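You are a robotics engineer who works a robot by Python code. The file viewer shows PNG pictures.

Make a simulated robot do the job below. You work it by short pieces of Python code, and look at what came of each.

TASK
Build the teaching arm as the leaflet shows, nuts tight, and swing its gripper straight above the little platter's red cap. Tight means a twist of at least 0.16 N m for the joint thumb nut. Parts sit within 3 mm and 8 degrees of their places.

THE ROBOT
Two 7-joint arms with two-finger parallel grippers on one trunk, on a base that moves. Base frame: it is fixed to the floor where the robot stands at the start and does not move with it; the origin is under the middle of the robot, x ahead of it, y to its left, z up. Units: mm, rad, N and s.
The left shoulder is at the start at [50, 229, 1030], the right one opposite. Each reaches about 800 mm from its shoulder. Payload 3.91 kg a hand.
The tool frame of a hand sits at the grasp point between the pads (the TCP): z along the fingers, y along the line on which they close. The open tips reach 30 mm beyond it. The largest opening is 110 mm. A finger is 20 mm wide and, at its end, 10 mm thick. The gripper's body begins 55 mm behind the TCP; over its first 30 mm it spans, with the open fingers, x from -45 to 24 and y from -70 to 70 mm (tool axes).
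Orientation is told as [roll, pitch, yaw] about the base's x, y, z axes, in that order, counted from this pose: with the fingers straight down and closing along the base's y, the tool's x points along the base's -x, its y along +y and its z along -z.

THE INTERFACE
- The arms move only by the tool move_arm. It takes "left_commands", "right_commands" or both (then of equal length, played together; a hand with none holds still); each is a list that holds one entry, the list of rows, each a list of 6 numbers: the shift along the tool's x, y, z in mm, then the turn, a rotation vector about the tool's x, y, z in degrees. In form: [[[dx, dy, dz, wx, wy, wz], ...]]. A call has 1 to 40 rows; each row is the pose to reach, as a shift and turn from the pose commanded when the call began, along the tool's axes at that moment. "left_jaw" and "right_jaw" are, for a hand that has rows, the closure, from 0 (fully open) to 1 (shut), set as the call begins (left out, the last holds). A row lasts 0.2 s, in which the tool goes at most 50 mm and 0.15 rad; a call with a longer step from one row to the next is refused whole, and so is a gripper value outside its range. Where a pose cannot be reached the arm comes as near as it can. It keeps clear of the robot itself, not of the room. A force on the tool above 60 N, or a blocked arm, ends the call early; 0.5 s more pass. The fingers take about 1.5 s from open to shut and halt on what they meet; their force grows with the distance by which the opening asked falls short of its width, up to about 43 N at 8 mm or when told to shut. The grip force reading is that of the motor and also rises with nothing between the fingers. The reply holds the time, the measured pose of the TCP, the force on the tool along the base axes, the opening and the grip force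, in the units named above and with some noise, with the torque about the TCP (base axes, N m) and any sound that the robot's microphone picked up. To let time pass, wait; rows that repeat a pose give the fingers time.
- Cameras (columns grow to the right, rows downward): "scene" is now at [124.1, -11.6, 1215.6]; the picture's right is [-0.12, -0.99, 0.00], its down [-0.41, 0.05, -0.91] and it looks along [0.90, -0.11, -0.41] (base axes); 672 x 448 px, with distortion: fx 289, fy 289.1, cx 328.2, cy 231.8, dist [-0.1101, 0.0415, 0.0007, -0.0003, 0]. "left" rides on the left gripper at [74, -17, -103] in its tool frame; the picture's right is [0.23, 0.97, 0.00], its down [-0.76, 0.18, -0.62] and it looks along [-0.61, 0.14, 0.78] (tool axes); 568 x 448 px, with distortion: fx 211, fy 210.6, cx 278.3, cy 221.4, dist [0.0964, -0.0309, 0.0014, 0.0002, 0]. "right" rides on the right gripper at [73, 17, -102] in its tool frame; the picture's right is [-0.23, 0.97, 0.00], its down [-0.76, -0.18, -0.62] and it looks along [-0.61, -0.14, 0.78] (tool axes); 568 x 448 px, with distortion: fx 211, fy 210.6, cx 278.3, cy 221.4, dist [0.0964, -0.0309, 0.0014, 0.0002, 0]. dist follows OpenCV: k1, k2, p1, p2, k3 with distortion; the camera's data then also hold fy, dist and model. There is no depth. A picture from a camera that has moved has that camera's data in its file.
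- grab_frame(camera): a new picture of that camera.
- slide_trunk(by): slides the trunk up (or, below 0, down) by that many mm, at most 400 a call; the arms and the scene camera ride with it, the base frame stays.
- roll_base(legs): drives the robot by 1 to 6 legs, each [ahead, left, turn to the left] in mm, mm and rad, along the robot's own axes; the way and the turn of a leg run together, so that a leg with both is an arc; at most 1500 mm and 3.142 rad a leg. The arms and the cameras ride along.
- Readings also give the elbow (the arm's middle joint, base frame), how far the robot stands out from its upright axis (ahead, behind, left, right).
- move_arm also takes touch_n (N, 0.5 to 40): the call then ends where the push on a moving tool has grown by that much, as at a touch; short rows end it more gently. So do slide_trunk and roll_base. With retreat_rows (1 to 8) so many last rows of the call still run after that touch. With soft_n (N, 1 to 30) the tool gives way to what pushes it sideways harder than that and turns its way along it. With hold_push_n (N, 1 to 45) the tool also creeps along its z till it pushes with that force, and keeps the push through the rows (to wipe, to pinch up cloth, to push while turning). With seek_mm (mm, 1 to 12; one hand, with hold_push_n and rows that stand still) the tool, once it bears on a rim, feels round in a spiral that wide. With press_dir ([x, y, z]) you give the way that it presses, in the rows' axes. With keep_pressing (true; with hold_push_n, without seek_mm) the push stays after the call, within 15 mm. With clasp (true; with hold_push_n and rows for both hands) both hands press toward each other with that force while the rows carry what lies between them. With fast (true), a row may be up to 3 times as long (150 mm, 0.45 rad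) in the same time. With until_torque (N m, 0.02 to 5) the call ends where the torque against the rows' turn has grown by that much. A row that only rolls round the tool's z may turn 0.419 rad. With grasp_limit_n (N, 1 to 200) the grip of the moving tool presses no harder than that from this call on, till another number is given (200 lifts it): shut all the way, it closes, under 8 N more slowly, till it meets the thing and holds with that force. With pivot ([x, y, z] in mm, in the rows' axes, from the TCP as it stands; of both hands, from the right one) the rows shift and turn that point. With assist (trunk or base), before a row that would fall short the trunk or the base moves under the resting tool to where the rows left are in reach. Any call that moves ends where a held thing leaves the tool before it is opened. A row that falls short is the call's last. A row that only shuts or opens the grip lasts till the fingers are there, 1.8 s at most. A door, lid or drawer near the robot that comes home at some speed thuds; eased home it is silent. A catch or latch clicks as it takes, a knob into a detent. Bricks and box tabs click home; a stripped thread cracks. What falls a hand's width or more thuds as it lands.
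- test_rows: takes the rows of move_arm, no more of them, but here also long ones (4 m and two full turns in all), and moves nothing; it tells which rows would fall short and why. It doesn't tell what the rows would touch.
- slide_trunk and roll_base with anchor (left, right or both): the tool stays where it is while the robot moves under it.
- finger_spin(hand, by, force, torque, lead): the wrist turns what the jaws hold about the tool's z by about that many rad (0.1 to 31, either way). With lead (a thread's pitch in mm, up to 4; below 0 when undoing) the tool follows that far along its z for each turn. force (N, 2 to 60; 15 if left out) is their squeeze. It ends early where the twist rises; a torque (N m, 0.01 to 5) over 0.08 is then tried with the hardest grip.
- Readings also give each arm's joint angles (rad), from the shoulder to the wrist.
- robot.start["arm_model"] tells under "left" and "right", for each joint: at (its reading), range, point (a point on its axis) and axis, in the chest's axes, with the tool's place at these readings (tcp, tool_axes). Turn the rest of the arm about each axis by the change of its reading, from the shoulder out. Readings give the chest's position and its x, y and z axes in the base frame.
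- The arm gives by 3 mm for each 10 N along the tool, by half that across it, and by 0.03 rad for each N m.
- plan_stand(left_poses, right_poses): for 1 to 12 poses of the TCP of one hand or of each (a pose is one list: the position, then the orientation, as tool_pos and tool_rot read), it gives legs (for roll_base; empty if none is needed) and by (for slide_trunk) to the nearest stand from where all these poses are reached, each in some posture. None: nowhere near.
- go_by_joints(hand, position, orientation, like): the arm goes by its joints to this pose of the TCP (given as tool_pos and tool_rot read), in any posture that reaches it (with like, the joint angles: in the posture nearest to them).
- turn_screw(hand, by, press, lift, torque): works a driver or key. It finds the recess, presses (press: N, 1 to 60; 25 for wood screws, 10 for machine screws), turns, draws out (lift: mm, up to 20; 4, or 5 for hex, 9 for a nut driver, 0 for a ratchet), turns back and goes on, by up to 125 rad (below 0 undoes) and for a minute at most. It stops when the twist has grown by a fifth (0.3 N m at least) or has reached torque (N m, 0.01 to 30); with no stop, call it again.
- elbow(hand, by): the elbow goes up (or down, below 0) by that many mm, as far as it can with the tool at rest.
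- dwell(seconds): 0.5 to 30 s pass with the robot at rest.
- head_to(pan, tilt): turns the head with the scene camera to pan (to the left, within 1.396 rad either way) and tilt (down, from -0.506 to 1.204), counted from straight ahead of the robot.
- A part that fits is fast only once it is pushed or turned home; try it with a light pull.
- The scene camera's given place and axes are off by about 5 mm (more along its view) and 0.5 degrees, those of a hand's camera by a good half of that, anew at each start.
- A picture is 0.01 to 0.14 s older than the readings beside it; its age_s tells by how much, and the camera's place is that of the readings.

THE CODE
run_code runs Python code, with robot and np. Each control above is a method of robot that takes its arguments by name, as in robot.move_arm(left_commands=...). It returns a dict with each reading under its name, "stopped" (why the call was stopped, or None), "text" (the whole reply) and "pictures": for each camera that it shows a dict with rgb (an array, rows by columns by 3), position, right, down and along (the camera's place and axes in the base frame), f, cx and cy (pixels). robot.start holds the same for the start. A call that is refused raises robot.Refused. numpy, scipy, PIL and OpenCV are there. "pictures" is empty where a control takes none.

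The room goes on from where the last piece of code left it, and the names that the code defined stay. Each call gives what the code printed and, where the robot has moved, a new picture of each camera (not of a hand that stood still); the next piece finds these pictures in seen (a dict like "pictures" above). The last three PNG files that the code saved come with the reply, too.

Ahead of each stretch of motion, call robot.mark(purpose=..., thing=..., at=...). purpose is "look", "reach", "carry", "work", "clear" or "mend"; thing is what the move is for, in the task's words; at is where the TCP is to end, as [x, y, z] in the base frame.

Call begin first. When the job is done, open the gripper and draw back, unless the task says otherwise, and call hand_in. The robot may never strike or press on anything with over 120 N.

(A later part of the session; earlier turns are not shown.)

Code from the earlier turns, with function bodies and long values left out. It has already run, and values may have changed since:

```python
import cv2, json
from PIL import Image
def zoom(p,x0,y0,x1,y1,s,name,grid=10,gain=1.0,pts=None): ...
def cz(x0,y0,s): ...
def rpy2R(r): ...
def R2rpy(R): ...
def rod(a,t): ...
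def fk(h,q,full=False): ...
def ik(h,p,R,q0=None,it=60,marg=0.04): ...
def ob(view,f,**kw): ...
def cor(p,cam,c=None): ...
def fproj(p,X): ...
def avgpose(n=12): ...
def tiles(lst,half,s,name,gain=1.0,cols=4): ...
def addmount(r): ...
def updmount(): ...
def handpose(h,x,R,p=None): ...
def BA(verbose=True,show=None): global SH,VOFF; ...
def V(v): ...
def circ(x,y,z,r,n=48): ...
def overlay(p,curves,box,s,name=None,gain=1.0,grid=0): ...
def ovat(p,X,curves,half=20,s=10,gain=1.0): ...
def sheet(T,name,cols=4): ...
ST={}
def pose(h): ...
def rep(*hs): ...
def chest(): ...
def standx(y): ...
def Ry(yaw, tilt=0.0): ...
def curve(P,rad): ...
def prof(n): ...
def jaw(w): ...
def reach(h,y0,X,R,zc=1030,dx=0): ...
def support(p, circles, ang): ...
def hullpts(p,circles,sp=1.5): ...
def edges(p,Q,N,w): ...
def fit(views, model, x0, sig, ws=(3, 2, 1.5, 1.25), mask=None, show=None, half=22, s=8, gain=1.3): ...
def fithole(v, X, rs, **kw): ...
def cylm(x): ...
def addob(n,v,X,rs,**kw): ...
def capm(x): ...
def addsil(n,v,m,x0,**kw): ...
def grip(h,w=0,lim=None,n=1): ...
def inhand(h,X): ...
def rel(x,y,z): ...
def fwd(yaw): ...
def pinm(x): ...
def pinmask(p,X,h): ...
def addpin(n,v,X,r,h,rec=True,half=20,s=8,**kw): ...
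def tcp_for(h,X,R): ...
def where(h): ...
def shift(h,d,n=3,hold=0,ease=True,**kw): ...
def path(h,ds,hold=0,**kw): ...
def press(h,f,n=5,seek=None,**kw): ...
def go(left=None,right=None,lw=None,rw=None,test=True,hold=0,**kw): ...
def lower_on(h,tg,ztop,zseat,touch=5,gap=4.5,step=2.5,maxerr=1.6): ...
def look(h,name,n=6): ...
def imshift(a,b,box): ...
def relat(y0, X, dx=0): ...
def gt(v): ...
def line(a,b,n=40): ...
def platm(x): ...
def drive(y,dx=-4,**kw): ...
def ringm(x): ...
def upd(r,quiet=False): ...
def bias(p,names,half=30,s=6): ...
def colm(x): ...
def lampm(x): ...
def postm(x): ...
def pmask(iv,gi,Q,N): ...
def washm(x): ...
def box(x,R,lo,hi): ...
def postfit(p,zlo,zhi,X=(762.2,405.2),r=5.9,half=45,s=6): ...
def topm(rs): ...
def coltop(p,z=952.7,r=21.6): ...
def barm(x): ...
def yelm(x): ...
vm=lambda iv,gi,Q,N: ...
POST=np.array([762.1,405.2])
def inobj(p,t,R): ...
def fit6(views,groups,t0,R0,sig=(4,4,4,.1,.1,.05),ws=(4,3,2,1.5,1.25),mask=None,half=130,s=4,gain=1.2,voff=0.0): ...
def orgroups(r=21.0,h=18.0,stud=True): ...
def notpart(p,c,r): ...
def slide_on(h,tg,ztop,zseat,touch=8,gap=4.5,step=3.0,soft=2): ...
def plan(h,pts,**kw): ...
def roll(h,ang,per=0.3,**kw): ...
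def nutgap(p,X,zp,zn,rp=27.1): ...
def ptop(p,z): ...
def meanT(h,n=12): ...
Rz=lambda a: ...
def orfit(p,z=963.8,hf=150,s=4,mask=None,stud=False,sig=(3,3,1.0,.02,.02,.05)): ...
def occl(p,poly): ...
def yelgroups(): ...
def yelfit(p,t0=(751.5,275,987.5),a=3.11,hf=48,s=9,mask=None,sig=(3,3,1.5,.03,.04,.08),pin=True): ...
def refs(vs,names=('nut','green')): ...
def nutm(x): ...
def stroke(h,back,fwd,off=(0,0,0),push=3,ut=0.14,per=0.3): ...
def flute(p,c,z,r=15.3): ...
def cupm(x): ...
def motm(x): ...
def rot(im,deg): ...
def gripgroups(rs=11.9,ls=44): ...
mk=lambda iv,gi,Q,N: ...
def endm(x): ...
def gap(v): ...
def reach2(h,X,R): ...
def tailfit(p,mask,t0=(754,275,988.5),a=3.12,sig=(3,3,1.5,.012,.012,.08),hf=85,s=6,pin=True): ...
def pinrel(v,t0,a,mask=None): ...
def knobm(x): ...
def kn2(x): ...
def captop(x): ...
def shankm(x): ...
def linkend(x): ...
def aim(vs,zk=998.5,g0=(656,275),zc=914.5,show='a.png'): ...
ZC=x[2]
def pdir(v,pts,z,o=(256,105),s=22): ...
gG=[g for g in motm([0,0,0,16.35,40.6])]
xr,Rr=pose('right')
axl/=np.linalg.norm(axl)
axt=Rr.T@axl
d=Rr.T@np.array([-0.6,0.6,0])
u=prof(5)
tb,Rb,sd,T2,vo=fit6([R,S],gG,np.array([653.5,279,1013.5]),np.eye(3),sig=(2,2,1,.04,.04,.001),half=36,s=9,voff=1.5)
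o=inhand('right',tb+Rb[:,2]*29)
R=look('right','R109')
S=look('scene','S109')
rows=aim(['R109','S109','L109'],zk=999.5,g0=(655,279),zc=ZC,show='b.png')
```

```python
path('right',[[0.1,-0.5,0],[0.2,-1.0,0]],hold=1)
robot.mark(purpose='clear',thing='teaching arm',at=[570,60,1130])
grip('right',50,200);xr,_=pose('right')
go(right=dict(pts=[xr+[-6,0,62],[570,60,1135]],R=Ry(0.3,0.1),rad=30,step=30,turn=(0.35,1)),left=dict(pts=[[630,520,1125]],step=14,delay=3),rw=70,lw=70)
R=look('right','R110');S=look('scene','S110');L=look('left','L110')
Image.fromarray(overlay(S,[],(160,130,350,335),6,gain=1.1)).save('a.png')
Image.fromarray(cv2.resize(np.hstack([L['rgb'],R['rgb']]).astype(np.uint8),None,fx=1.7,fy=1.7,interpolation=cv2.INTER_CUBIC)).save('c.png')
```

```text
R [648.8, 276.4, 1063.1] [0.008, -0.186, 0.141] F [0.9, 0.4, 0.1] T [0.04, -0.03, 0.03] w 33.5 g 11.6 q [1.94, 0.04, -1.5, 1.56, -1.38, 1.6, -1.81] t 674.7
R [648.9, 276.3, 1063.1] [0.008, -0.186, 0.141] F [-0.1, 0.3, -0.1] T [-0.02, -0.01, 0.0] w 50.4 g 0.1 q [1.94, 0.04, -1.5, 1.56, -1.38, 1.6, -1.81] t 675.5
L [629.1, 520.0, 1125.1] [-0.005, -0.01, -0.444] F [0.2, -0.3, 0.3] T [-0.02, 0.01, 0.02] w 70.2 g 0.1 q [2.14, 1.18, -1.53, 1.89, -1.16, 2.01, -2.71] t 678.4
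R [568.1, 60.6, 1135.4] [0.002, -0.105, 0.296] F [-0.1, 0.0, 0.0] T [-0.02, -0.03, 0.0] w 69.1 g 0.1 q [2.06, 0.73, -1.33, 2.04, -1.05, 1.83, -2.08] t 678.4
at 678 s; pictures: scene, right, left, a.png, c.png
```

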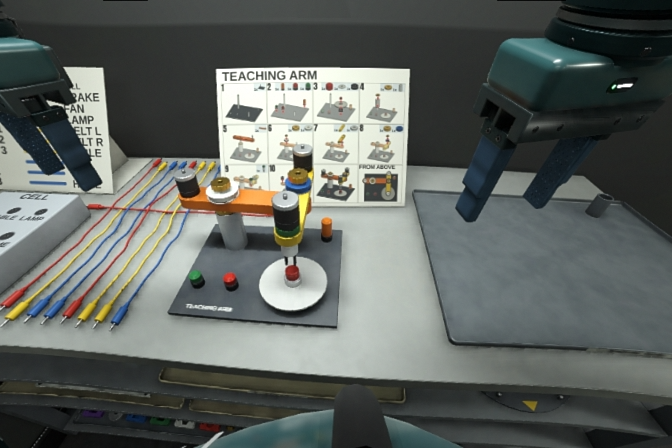

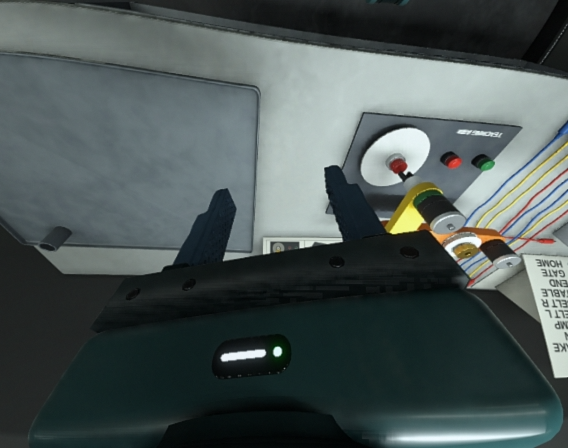

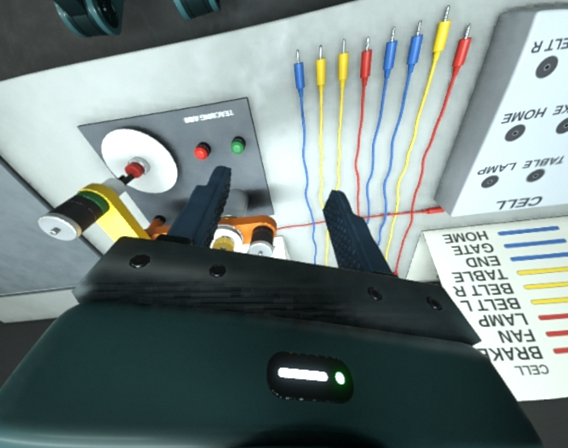

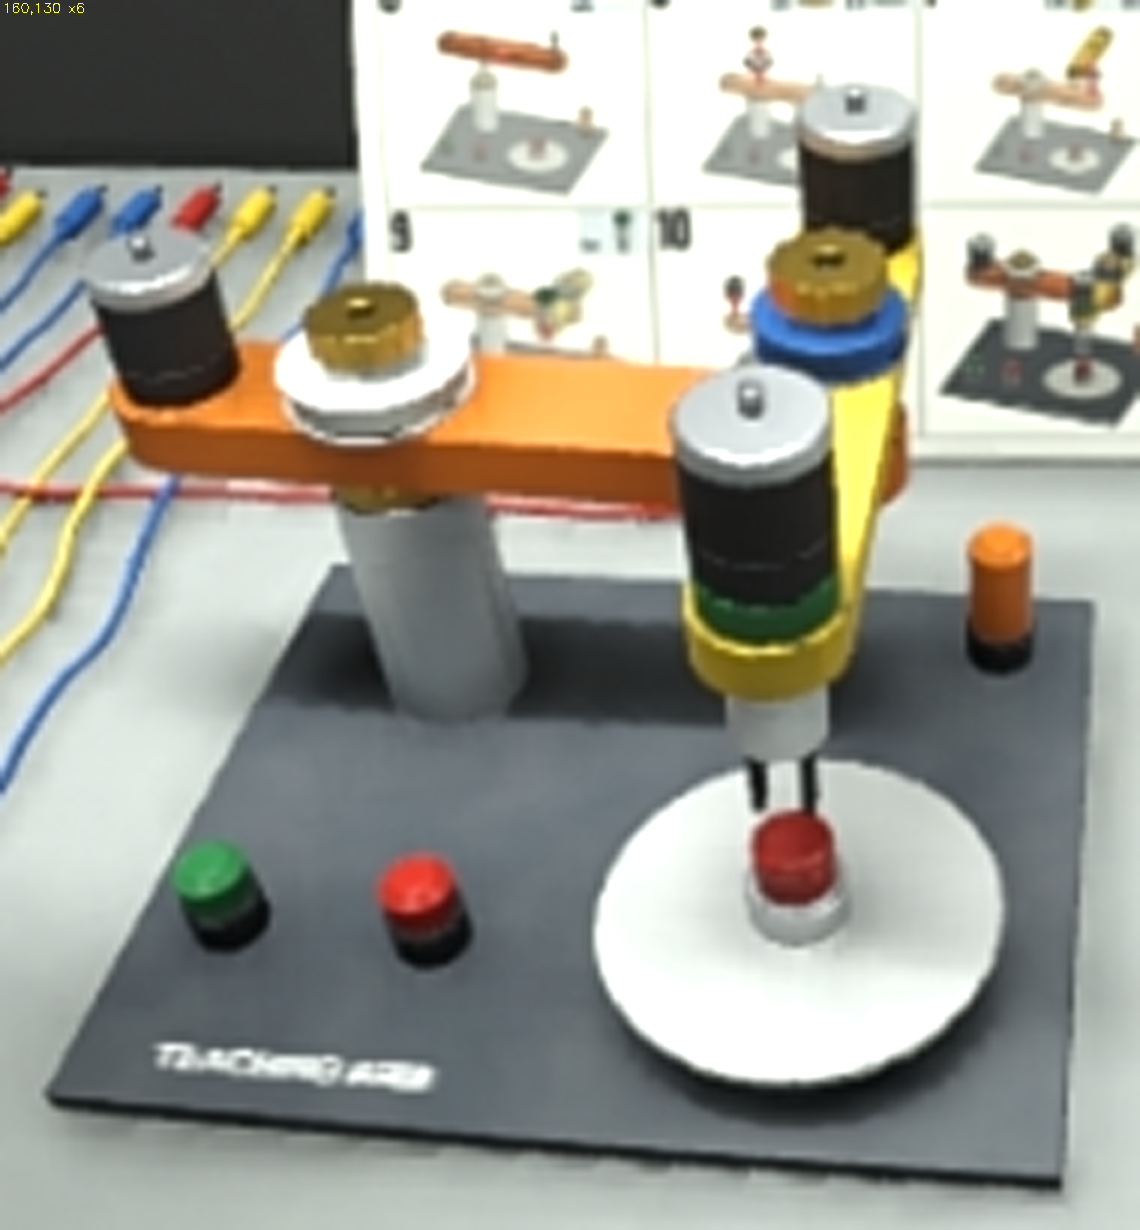

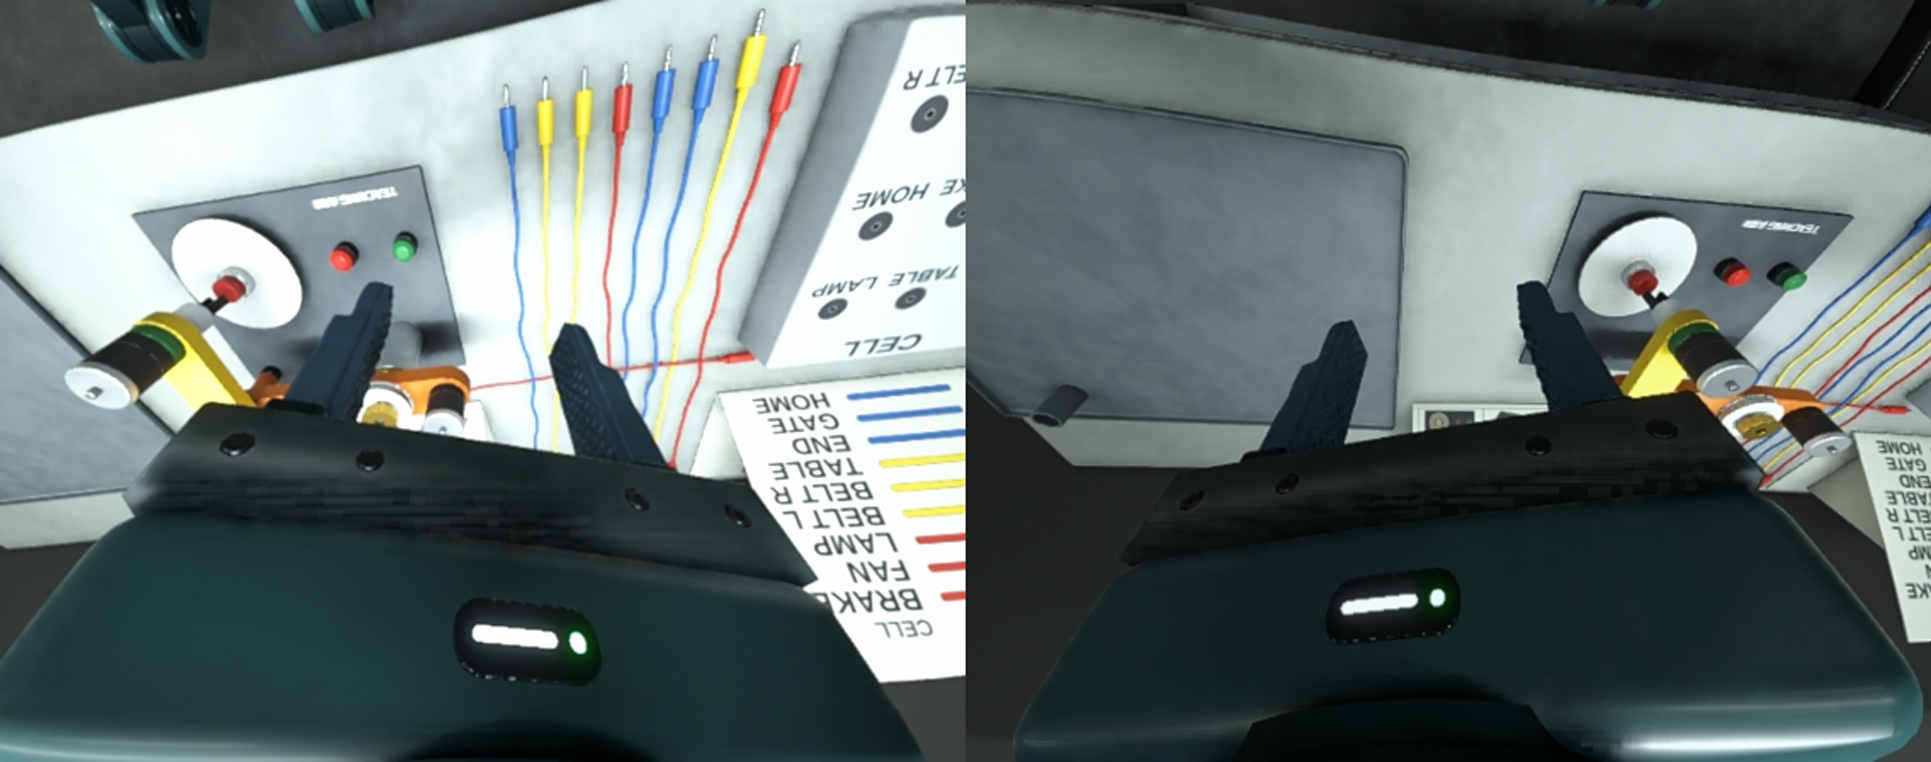

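```python
rows=aim(['R110','S110','L110'],zk=999.5,g0=(655,279),zc=ZC,show='b.png')
Image.fromarray(overlay(S,[circ(*rows['S110']['cap'][:2],931,6.5,24)],(272,245,308,275),22,gain=1.2)).save('a.png')
print('post nut');
for v in ('R53','R61','R93','R97','R101','R105'): print(v,end=' ');flute(V(v),POST,1008)
print('elbow nut')
for v,c in (('R78',(753.2,273.6)),('R93',(755,274.5)),('R97',(756,274.5))): print(v,end=' ');flute(V(v),c,1027.6)
```

```text
R110 {'cap': [655.2, 277.2], 'shank': [654.5, 276.6], 'link': [655.8, 277.0]}
S110 {'cap': [654.5, 279.7], 'shank': [653.8, 279.1], 'link': [655.0, 278.7]}
L110 {'cap': [654.4, 279.8], 'shank': [654.1, 281.1], 'link': [655.1, 278.2]}
  shank minus cap [0.1 0.1] dz [-1.   0.1] res [ 0.2 -0.2 -0.2  0.4  0.  -0.2]
  link minus cap [ 0.2 -0.9] dz [ 0.5 -0. ] res [ 0.1 -0.2  0.3  0.2 -0.3  0. ]
post nut
R53 nut [ 762.   404.7 1008.    15.5    4.4] flutes 12 phase deg 1.7 [0.12 0.32 0.59 1.   0.37 0.22 0.13]
R61 nut [ 762.1  404.6 1008.    15.4    4.5] flutes 12 phase deg 1.5 [0.17 0.36 0.6  1.   0.35 0.13 0.14]
R93 nut [ 761.8  405.6 1008.    15.4    4.5] flutes 12 phase deg 2.9 [0.51 0.95 0.64 1.   0.14 0.18 0.55]
R97 nut [ 762.7  405.6 1008.    15.3    4.4] flutes 11 phase deg -2.3 [0.19 0.91 1.   0.53 0.58 0.65 0.39]
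R101 nut [ 764.   405.4 1008.    15.2    4.2] flutes 11 phase deg -0.7 [0.34 0.48 1.   0.28 0.24 0.26 0.11]
R105 nut [ 761.4  404.9 1008.    15.3    4. ] flutes 11 phase deg -1.8 [0.32 0.19 1.   0.5  0.6  0.37 0.21]
elbow nut
R78 nut [ 753.2  273.6 1027.6   15.4    4.5] flutes 12 phase deg -0.5 [0.14 0.48 0.17 1.   0.4  0.3  0.1 ]
R93 nut [ 755.4  274.4 1027.6   15.4    4.6] flutes 12 phase deg 1.5 [0.14 0.26 0.48 1.   0.36 0.03 0.03]
R97 nut [ 757.7  274.1 1027.7   15.5    3.8] flutes 11 phase deg -15.2 [0.66 0.25 1.   0.37 0.25 0.23 0.47]
at 678 s; pictures: b.png, a.png
```

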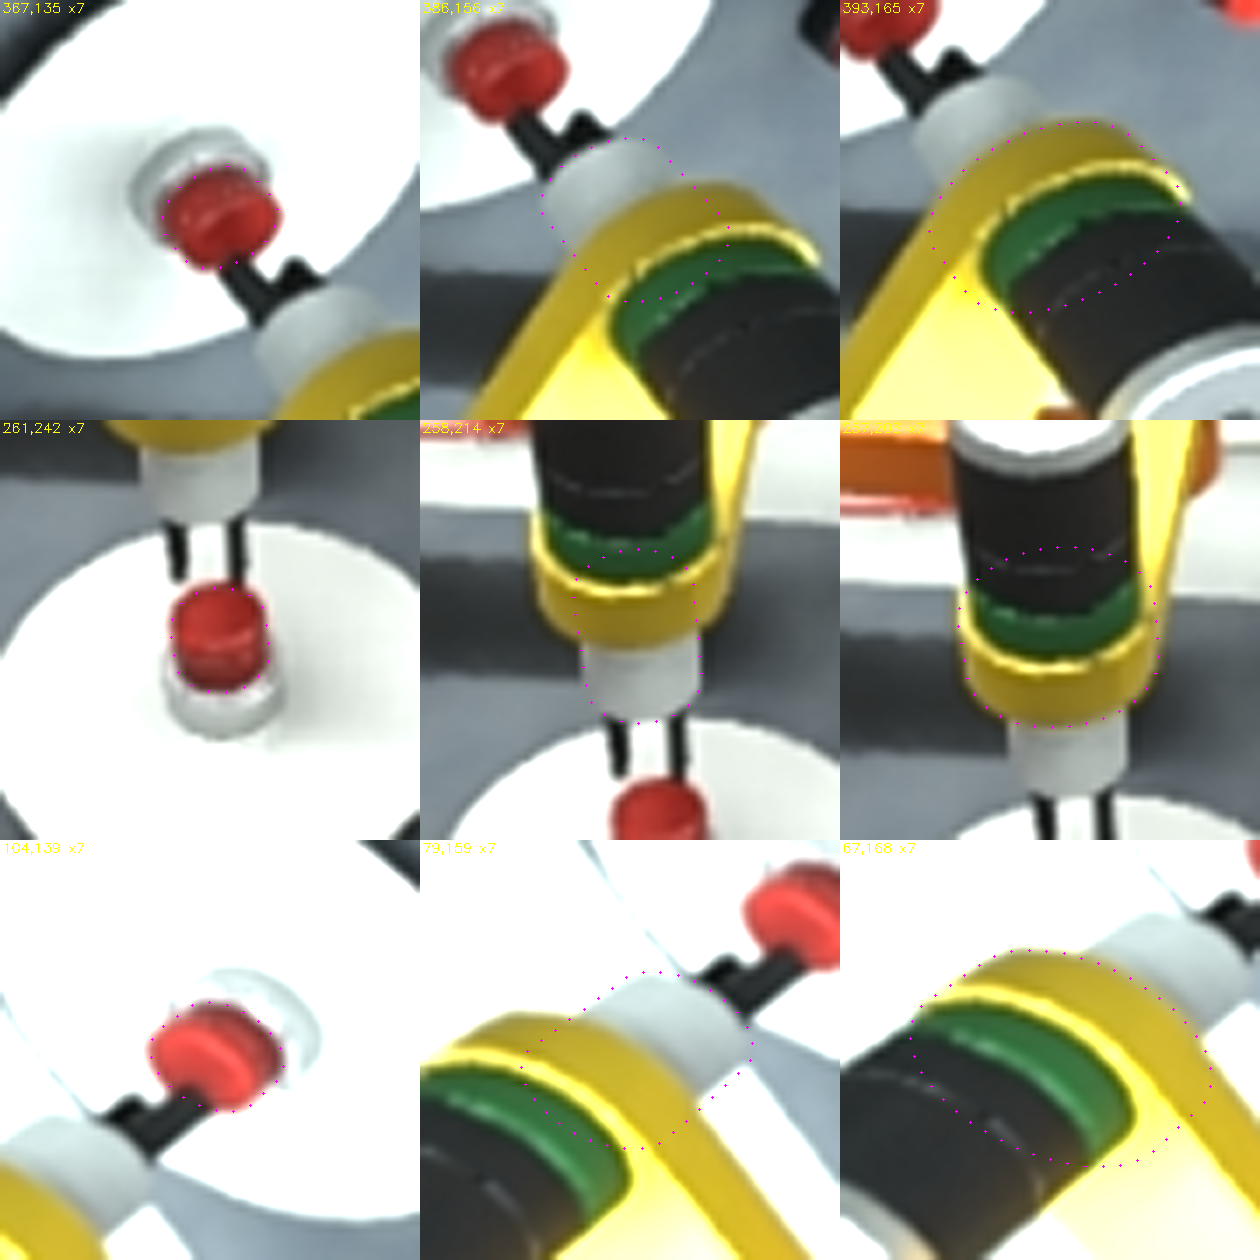

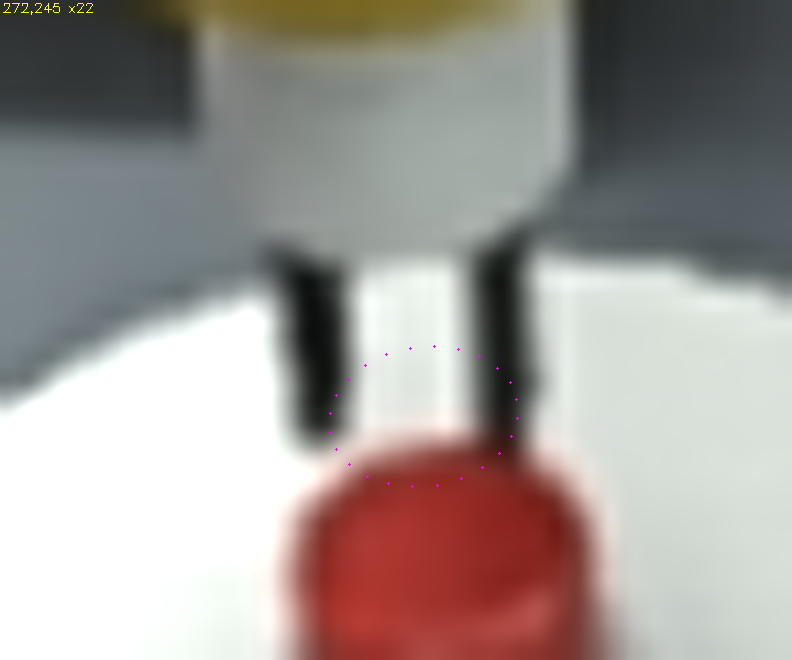

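```python
def rectv(v,c,z,half=22,n=440):
    p=V(v);g=np.linspace(-half,half,n);X,Y=np.meshgrid(c[0]-g,c[1]-g,indexing='ij');Q=fproj(p,np.c_[X.ravel(),Y.ravel(),np.full(n*n,z)]).astype(np.float32)
    im=np.clip(cv2.remap(p['rgb'].astype(np.float32),Q[:,0].reshape(n,n),Q[:,1].reshape(n,n),cv2.INTER_CUBIC),0,255).astype(np.uint8).copy();cv2.putText(im,v,(4,16),0,.6,(255,0,255),1);return im
sheet([rectv('R53',(762,404.7),1008),rectv('R93',(761.8,405.6),1008),rectv('R97',(762.7,405.6),1008),rectv('R105',(762,405),1008),
       rectv('R78',(753.2,273.6),1027.6),rectv('R93',(755.4,274.4),1027.6),rectv('R96',(756,274.4),1028.6),rectv('R97',(757.5,274.1),1028.6)],'a.png',4)
print(ST['text'])
```

```text
time: 678.4
left_tool_pos: [629.1, 520.0, 1125.1]
left_tool_rot: [-0.005, -0.01, -0.444]
left_force: [0.2, -0.3, 0.3]
left_wrist_torque: [-0.02, 0.01, 0.02]
left_width: 70.2
left_grasp_force: 0.1
left_joint angles: [2.138, 1.175, -1.532, 1.887, -1.161, 2.012, -2.712]
left_elbow: [441.9, 716.9, 1175.6]
right_tool_pos: [568.1, 60.6, 1135.4]
right_tool_rot: [0.002, -0.105, 0.296]
right_force: [-0.1, 0.0, 0.0]
right_wrist_torque: [-0.02, -0.03, 0.0]
right_width: 69.1
right_grasp_force: 0.1
right_joint angles: [2.063, 0.733, -1.328, 2.039, -1.054, 1.829, -2.077]
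right_elbow: [483.6, -219.1, 1221.9]
left joints allow a turn about the tool's z of: [0.175, -5.76]
right joints allow a turn about the tool's z of: [5.585, -0.873]
trunk travel left (down, up): [-323.0, 180.0]
robot x, y, heading: [244.0, 220.1, -0.062]
stands out: [411.0, 295.0, 570.0, 487.0]
chest position: [247.3, 217.8, 1101.8]
chest axes: [[0.9981, -0.0615, -0.0001], [0.0615, 0.9981, 0.0001], [0.0001, -0.0001, 1.0]]
head pan, tilt: [0.082, 0.723]
stops so far: 1
at 678 s; pictures: a.png
```

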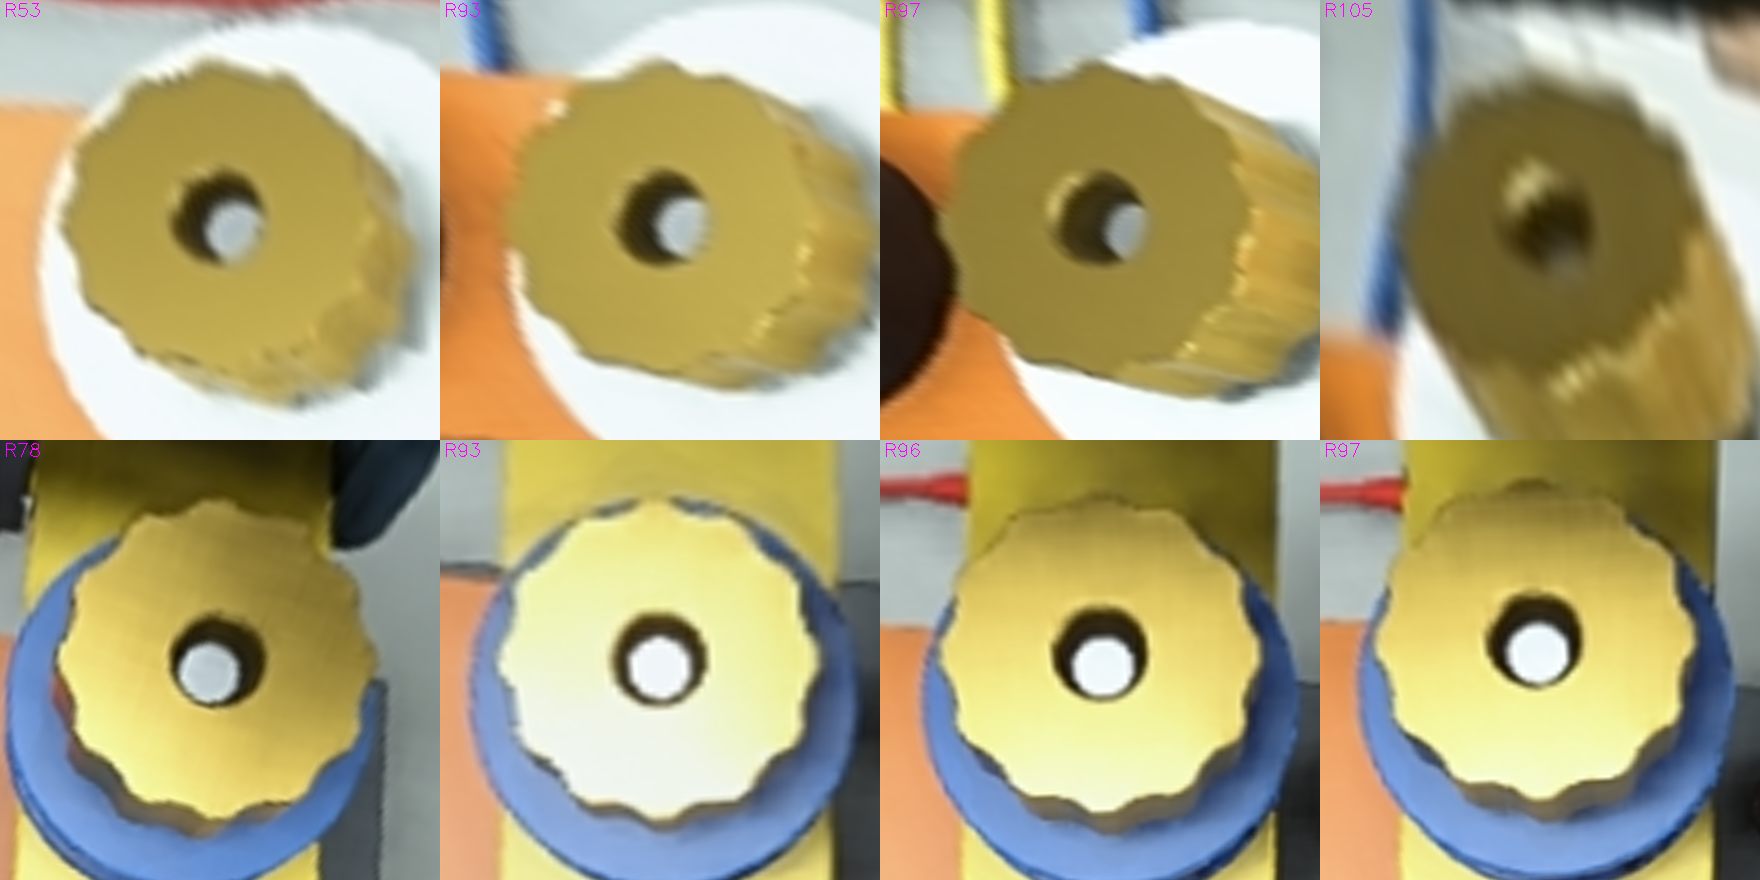

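Request:
hand_in()

```text
Handed in.
```

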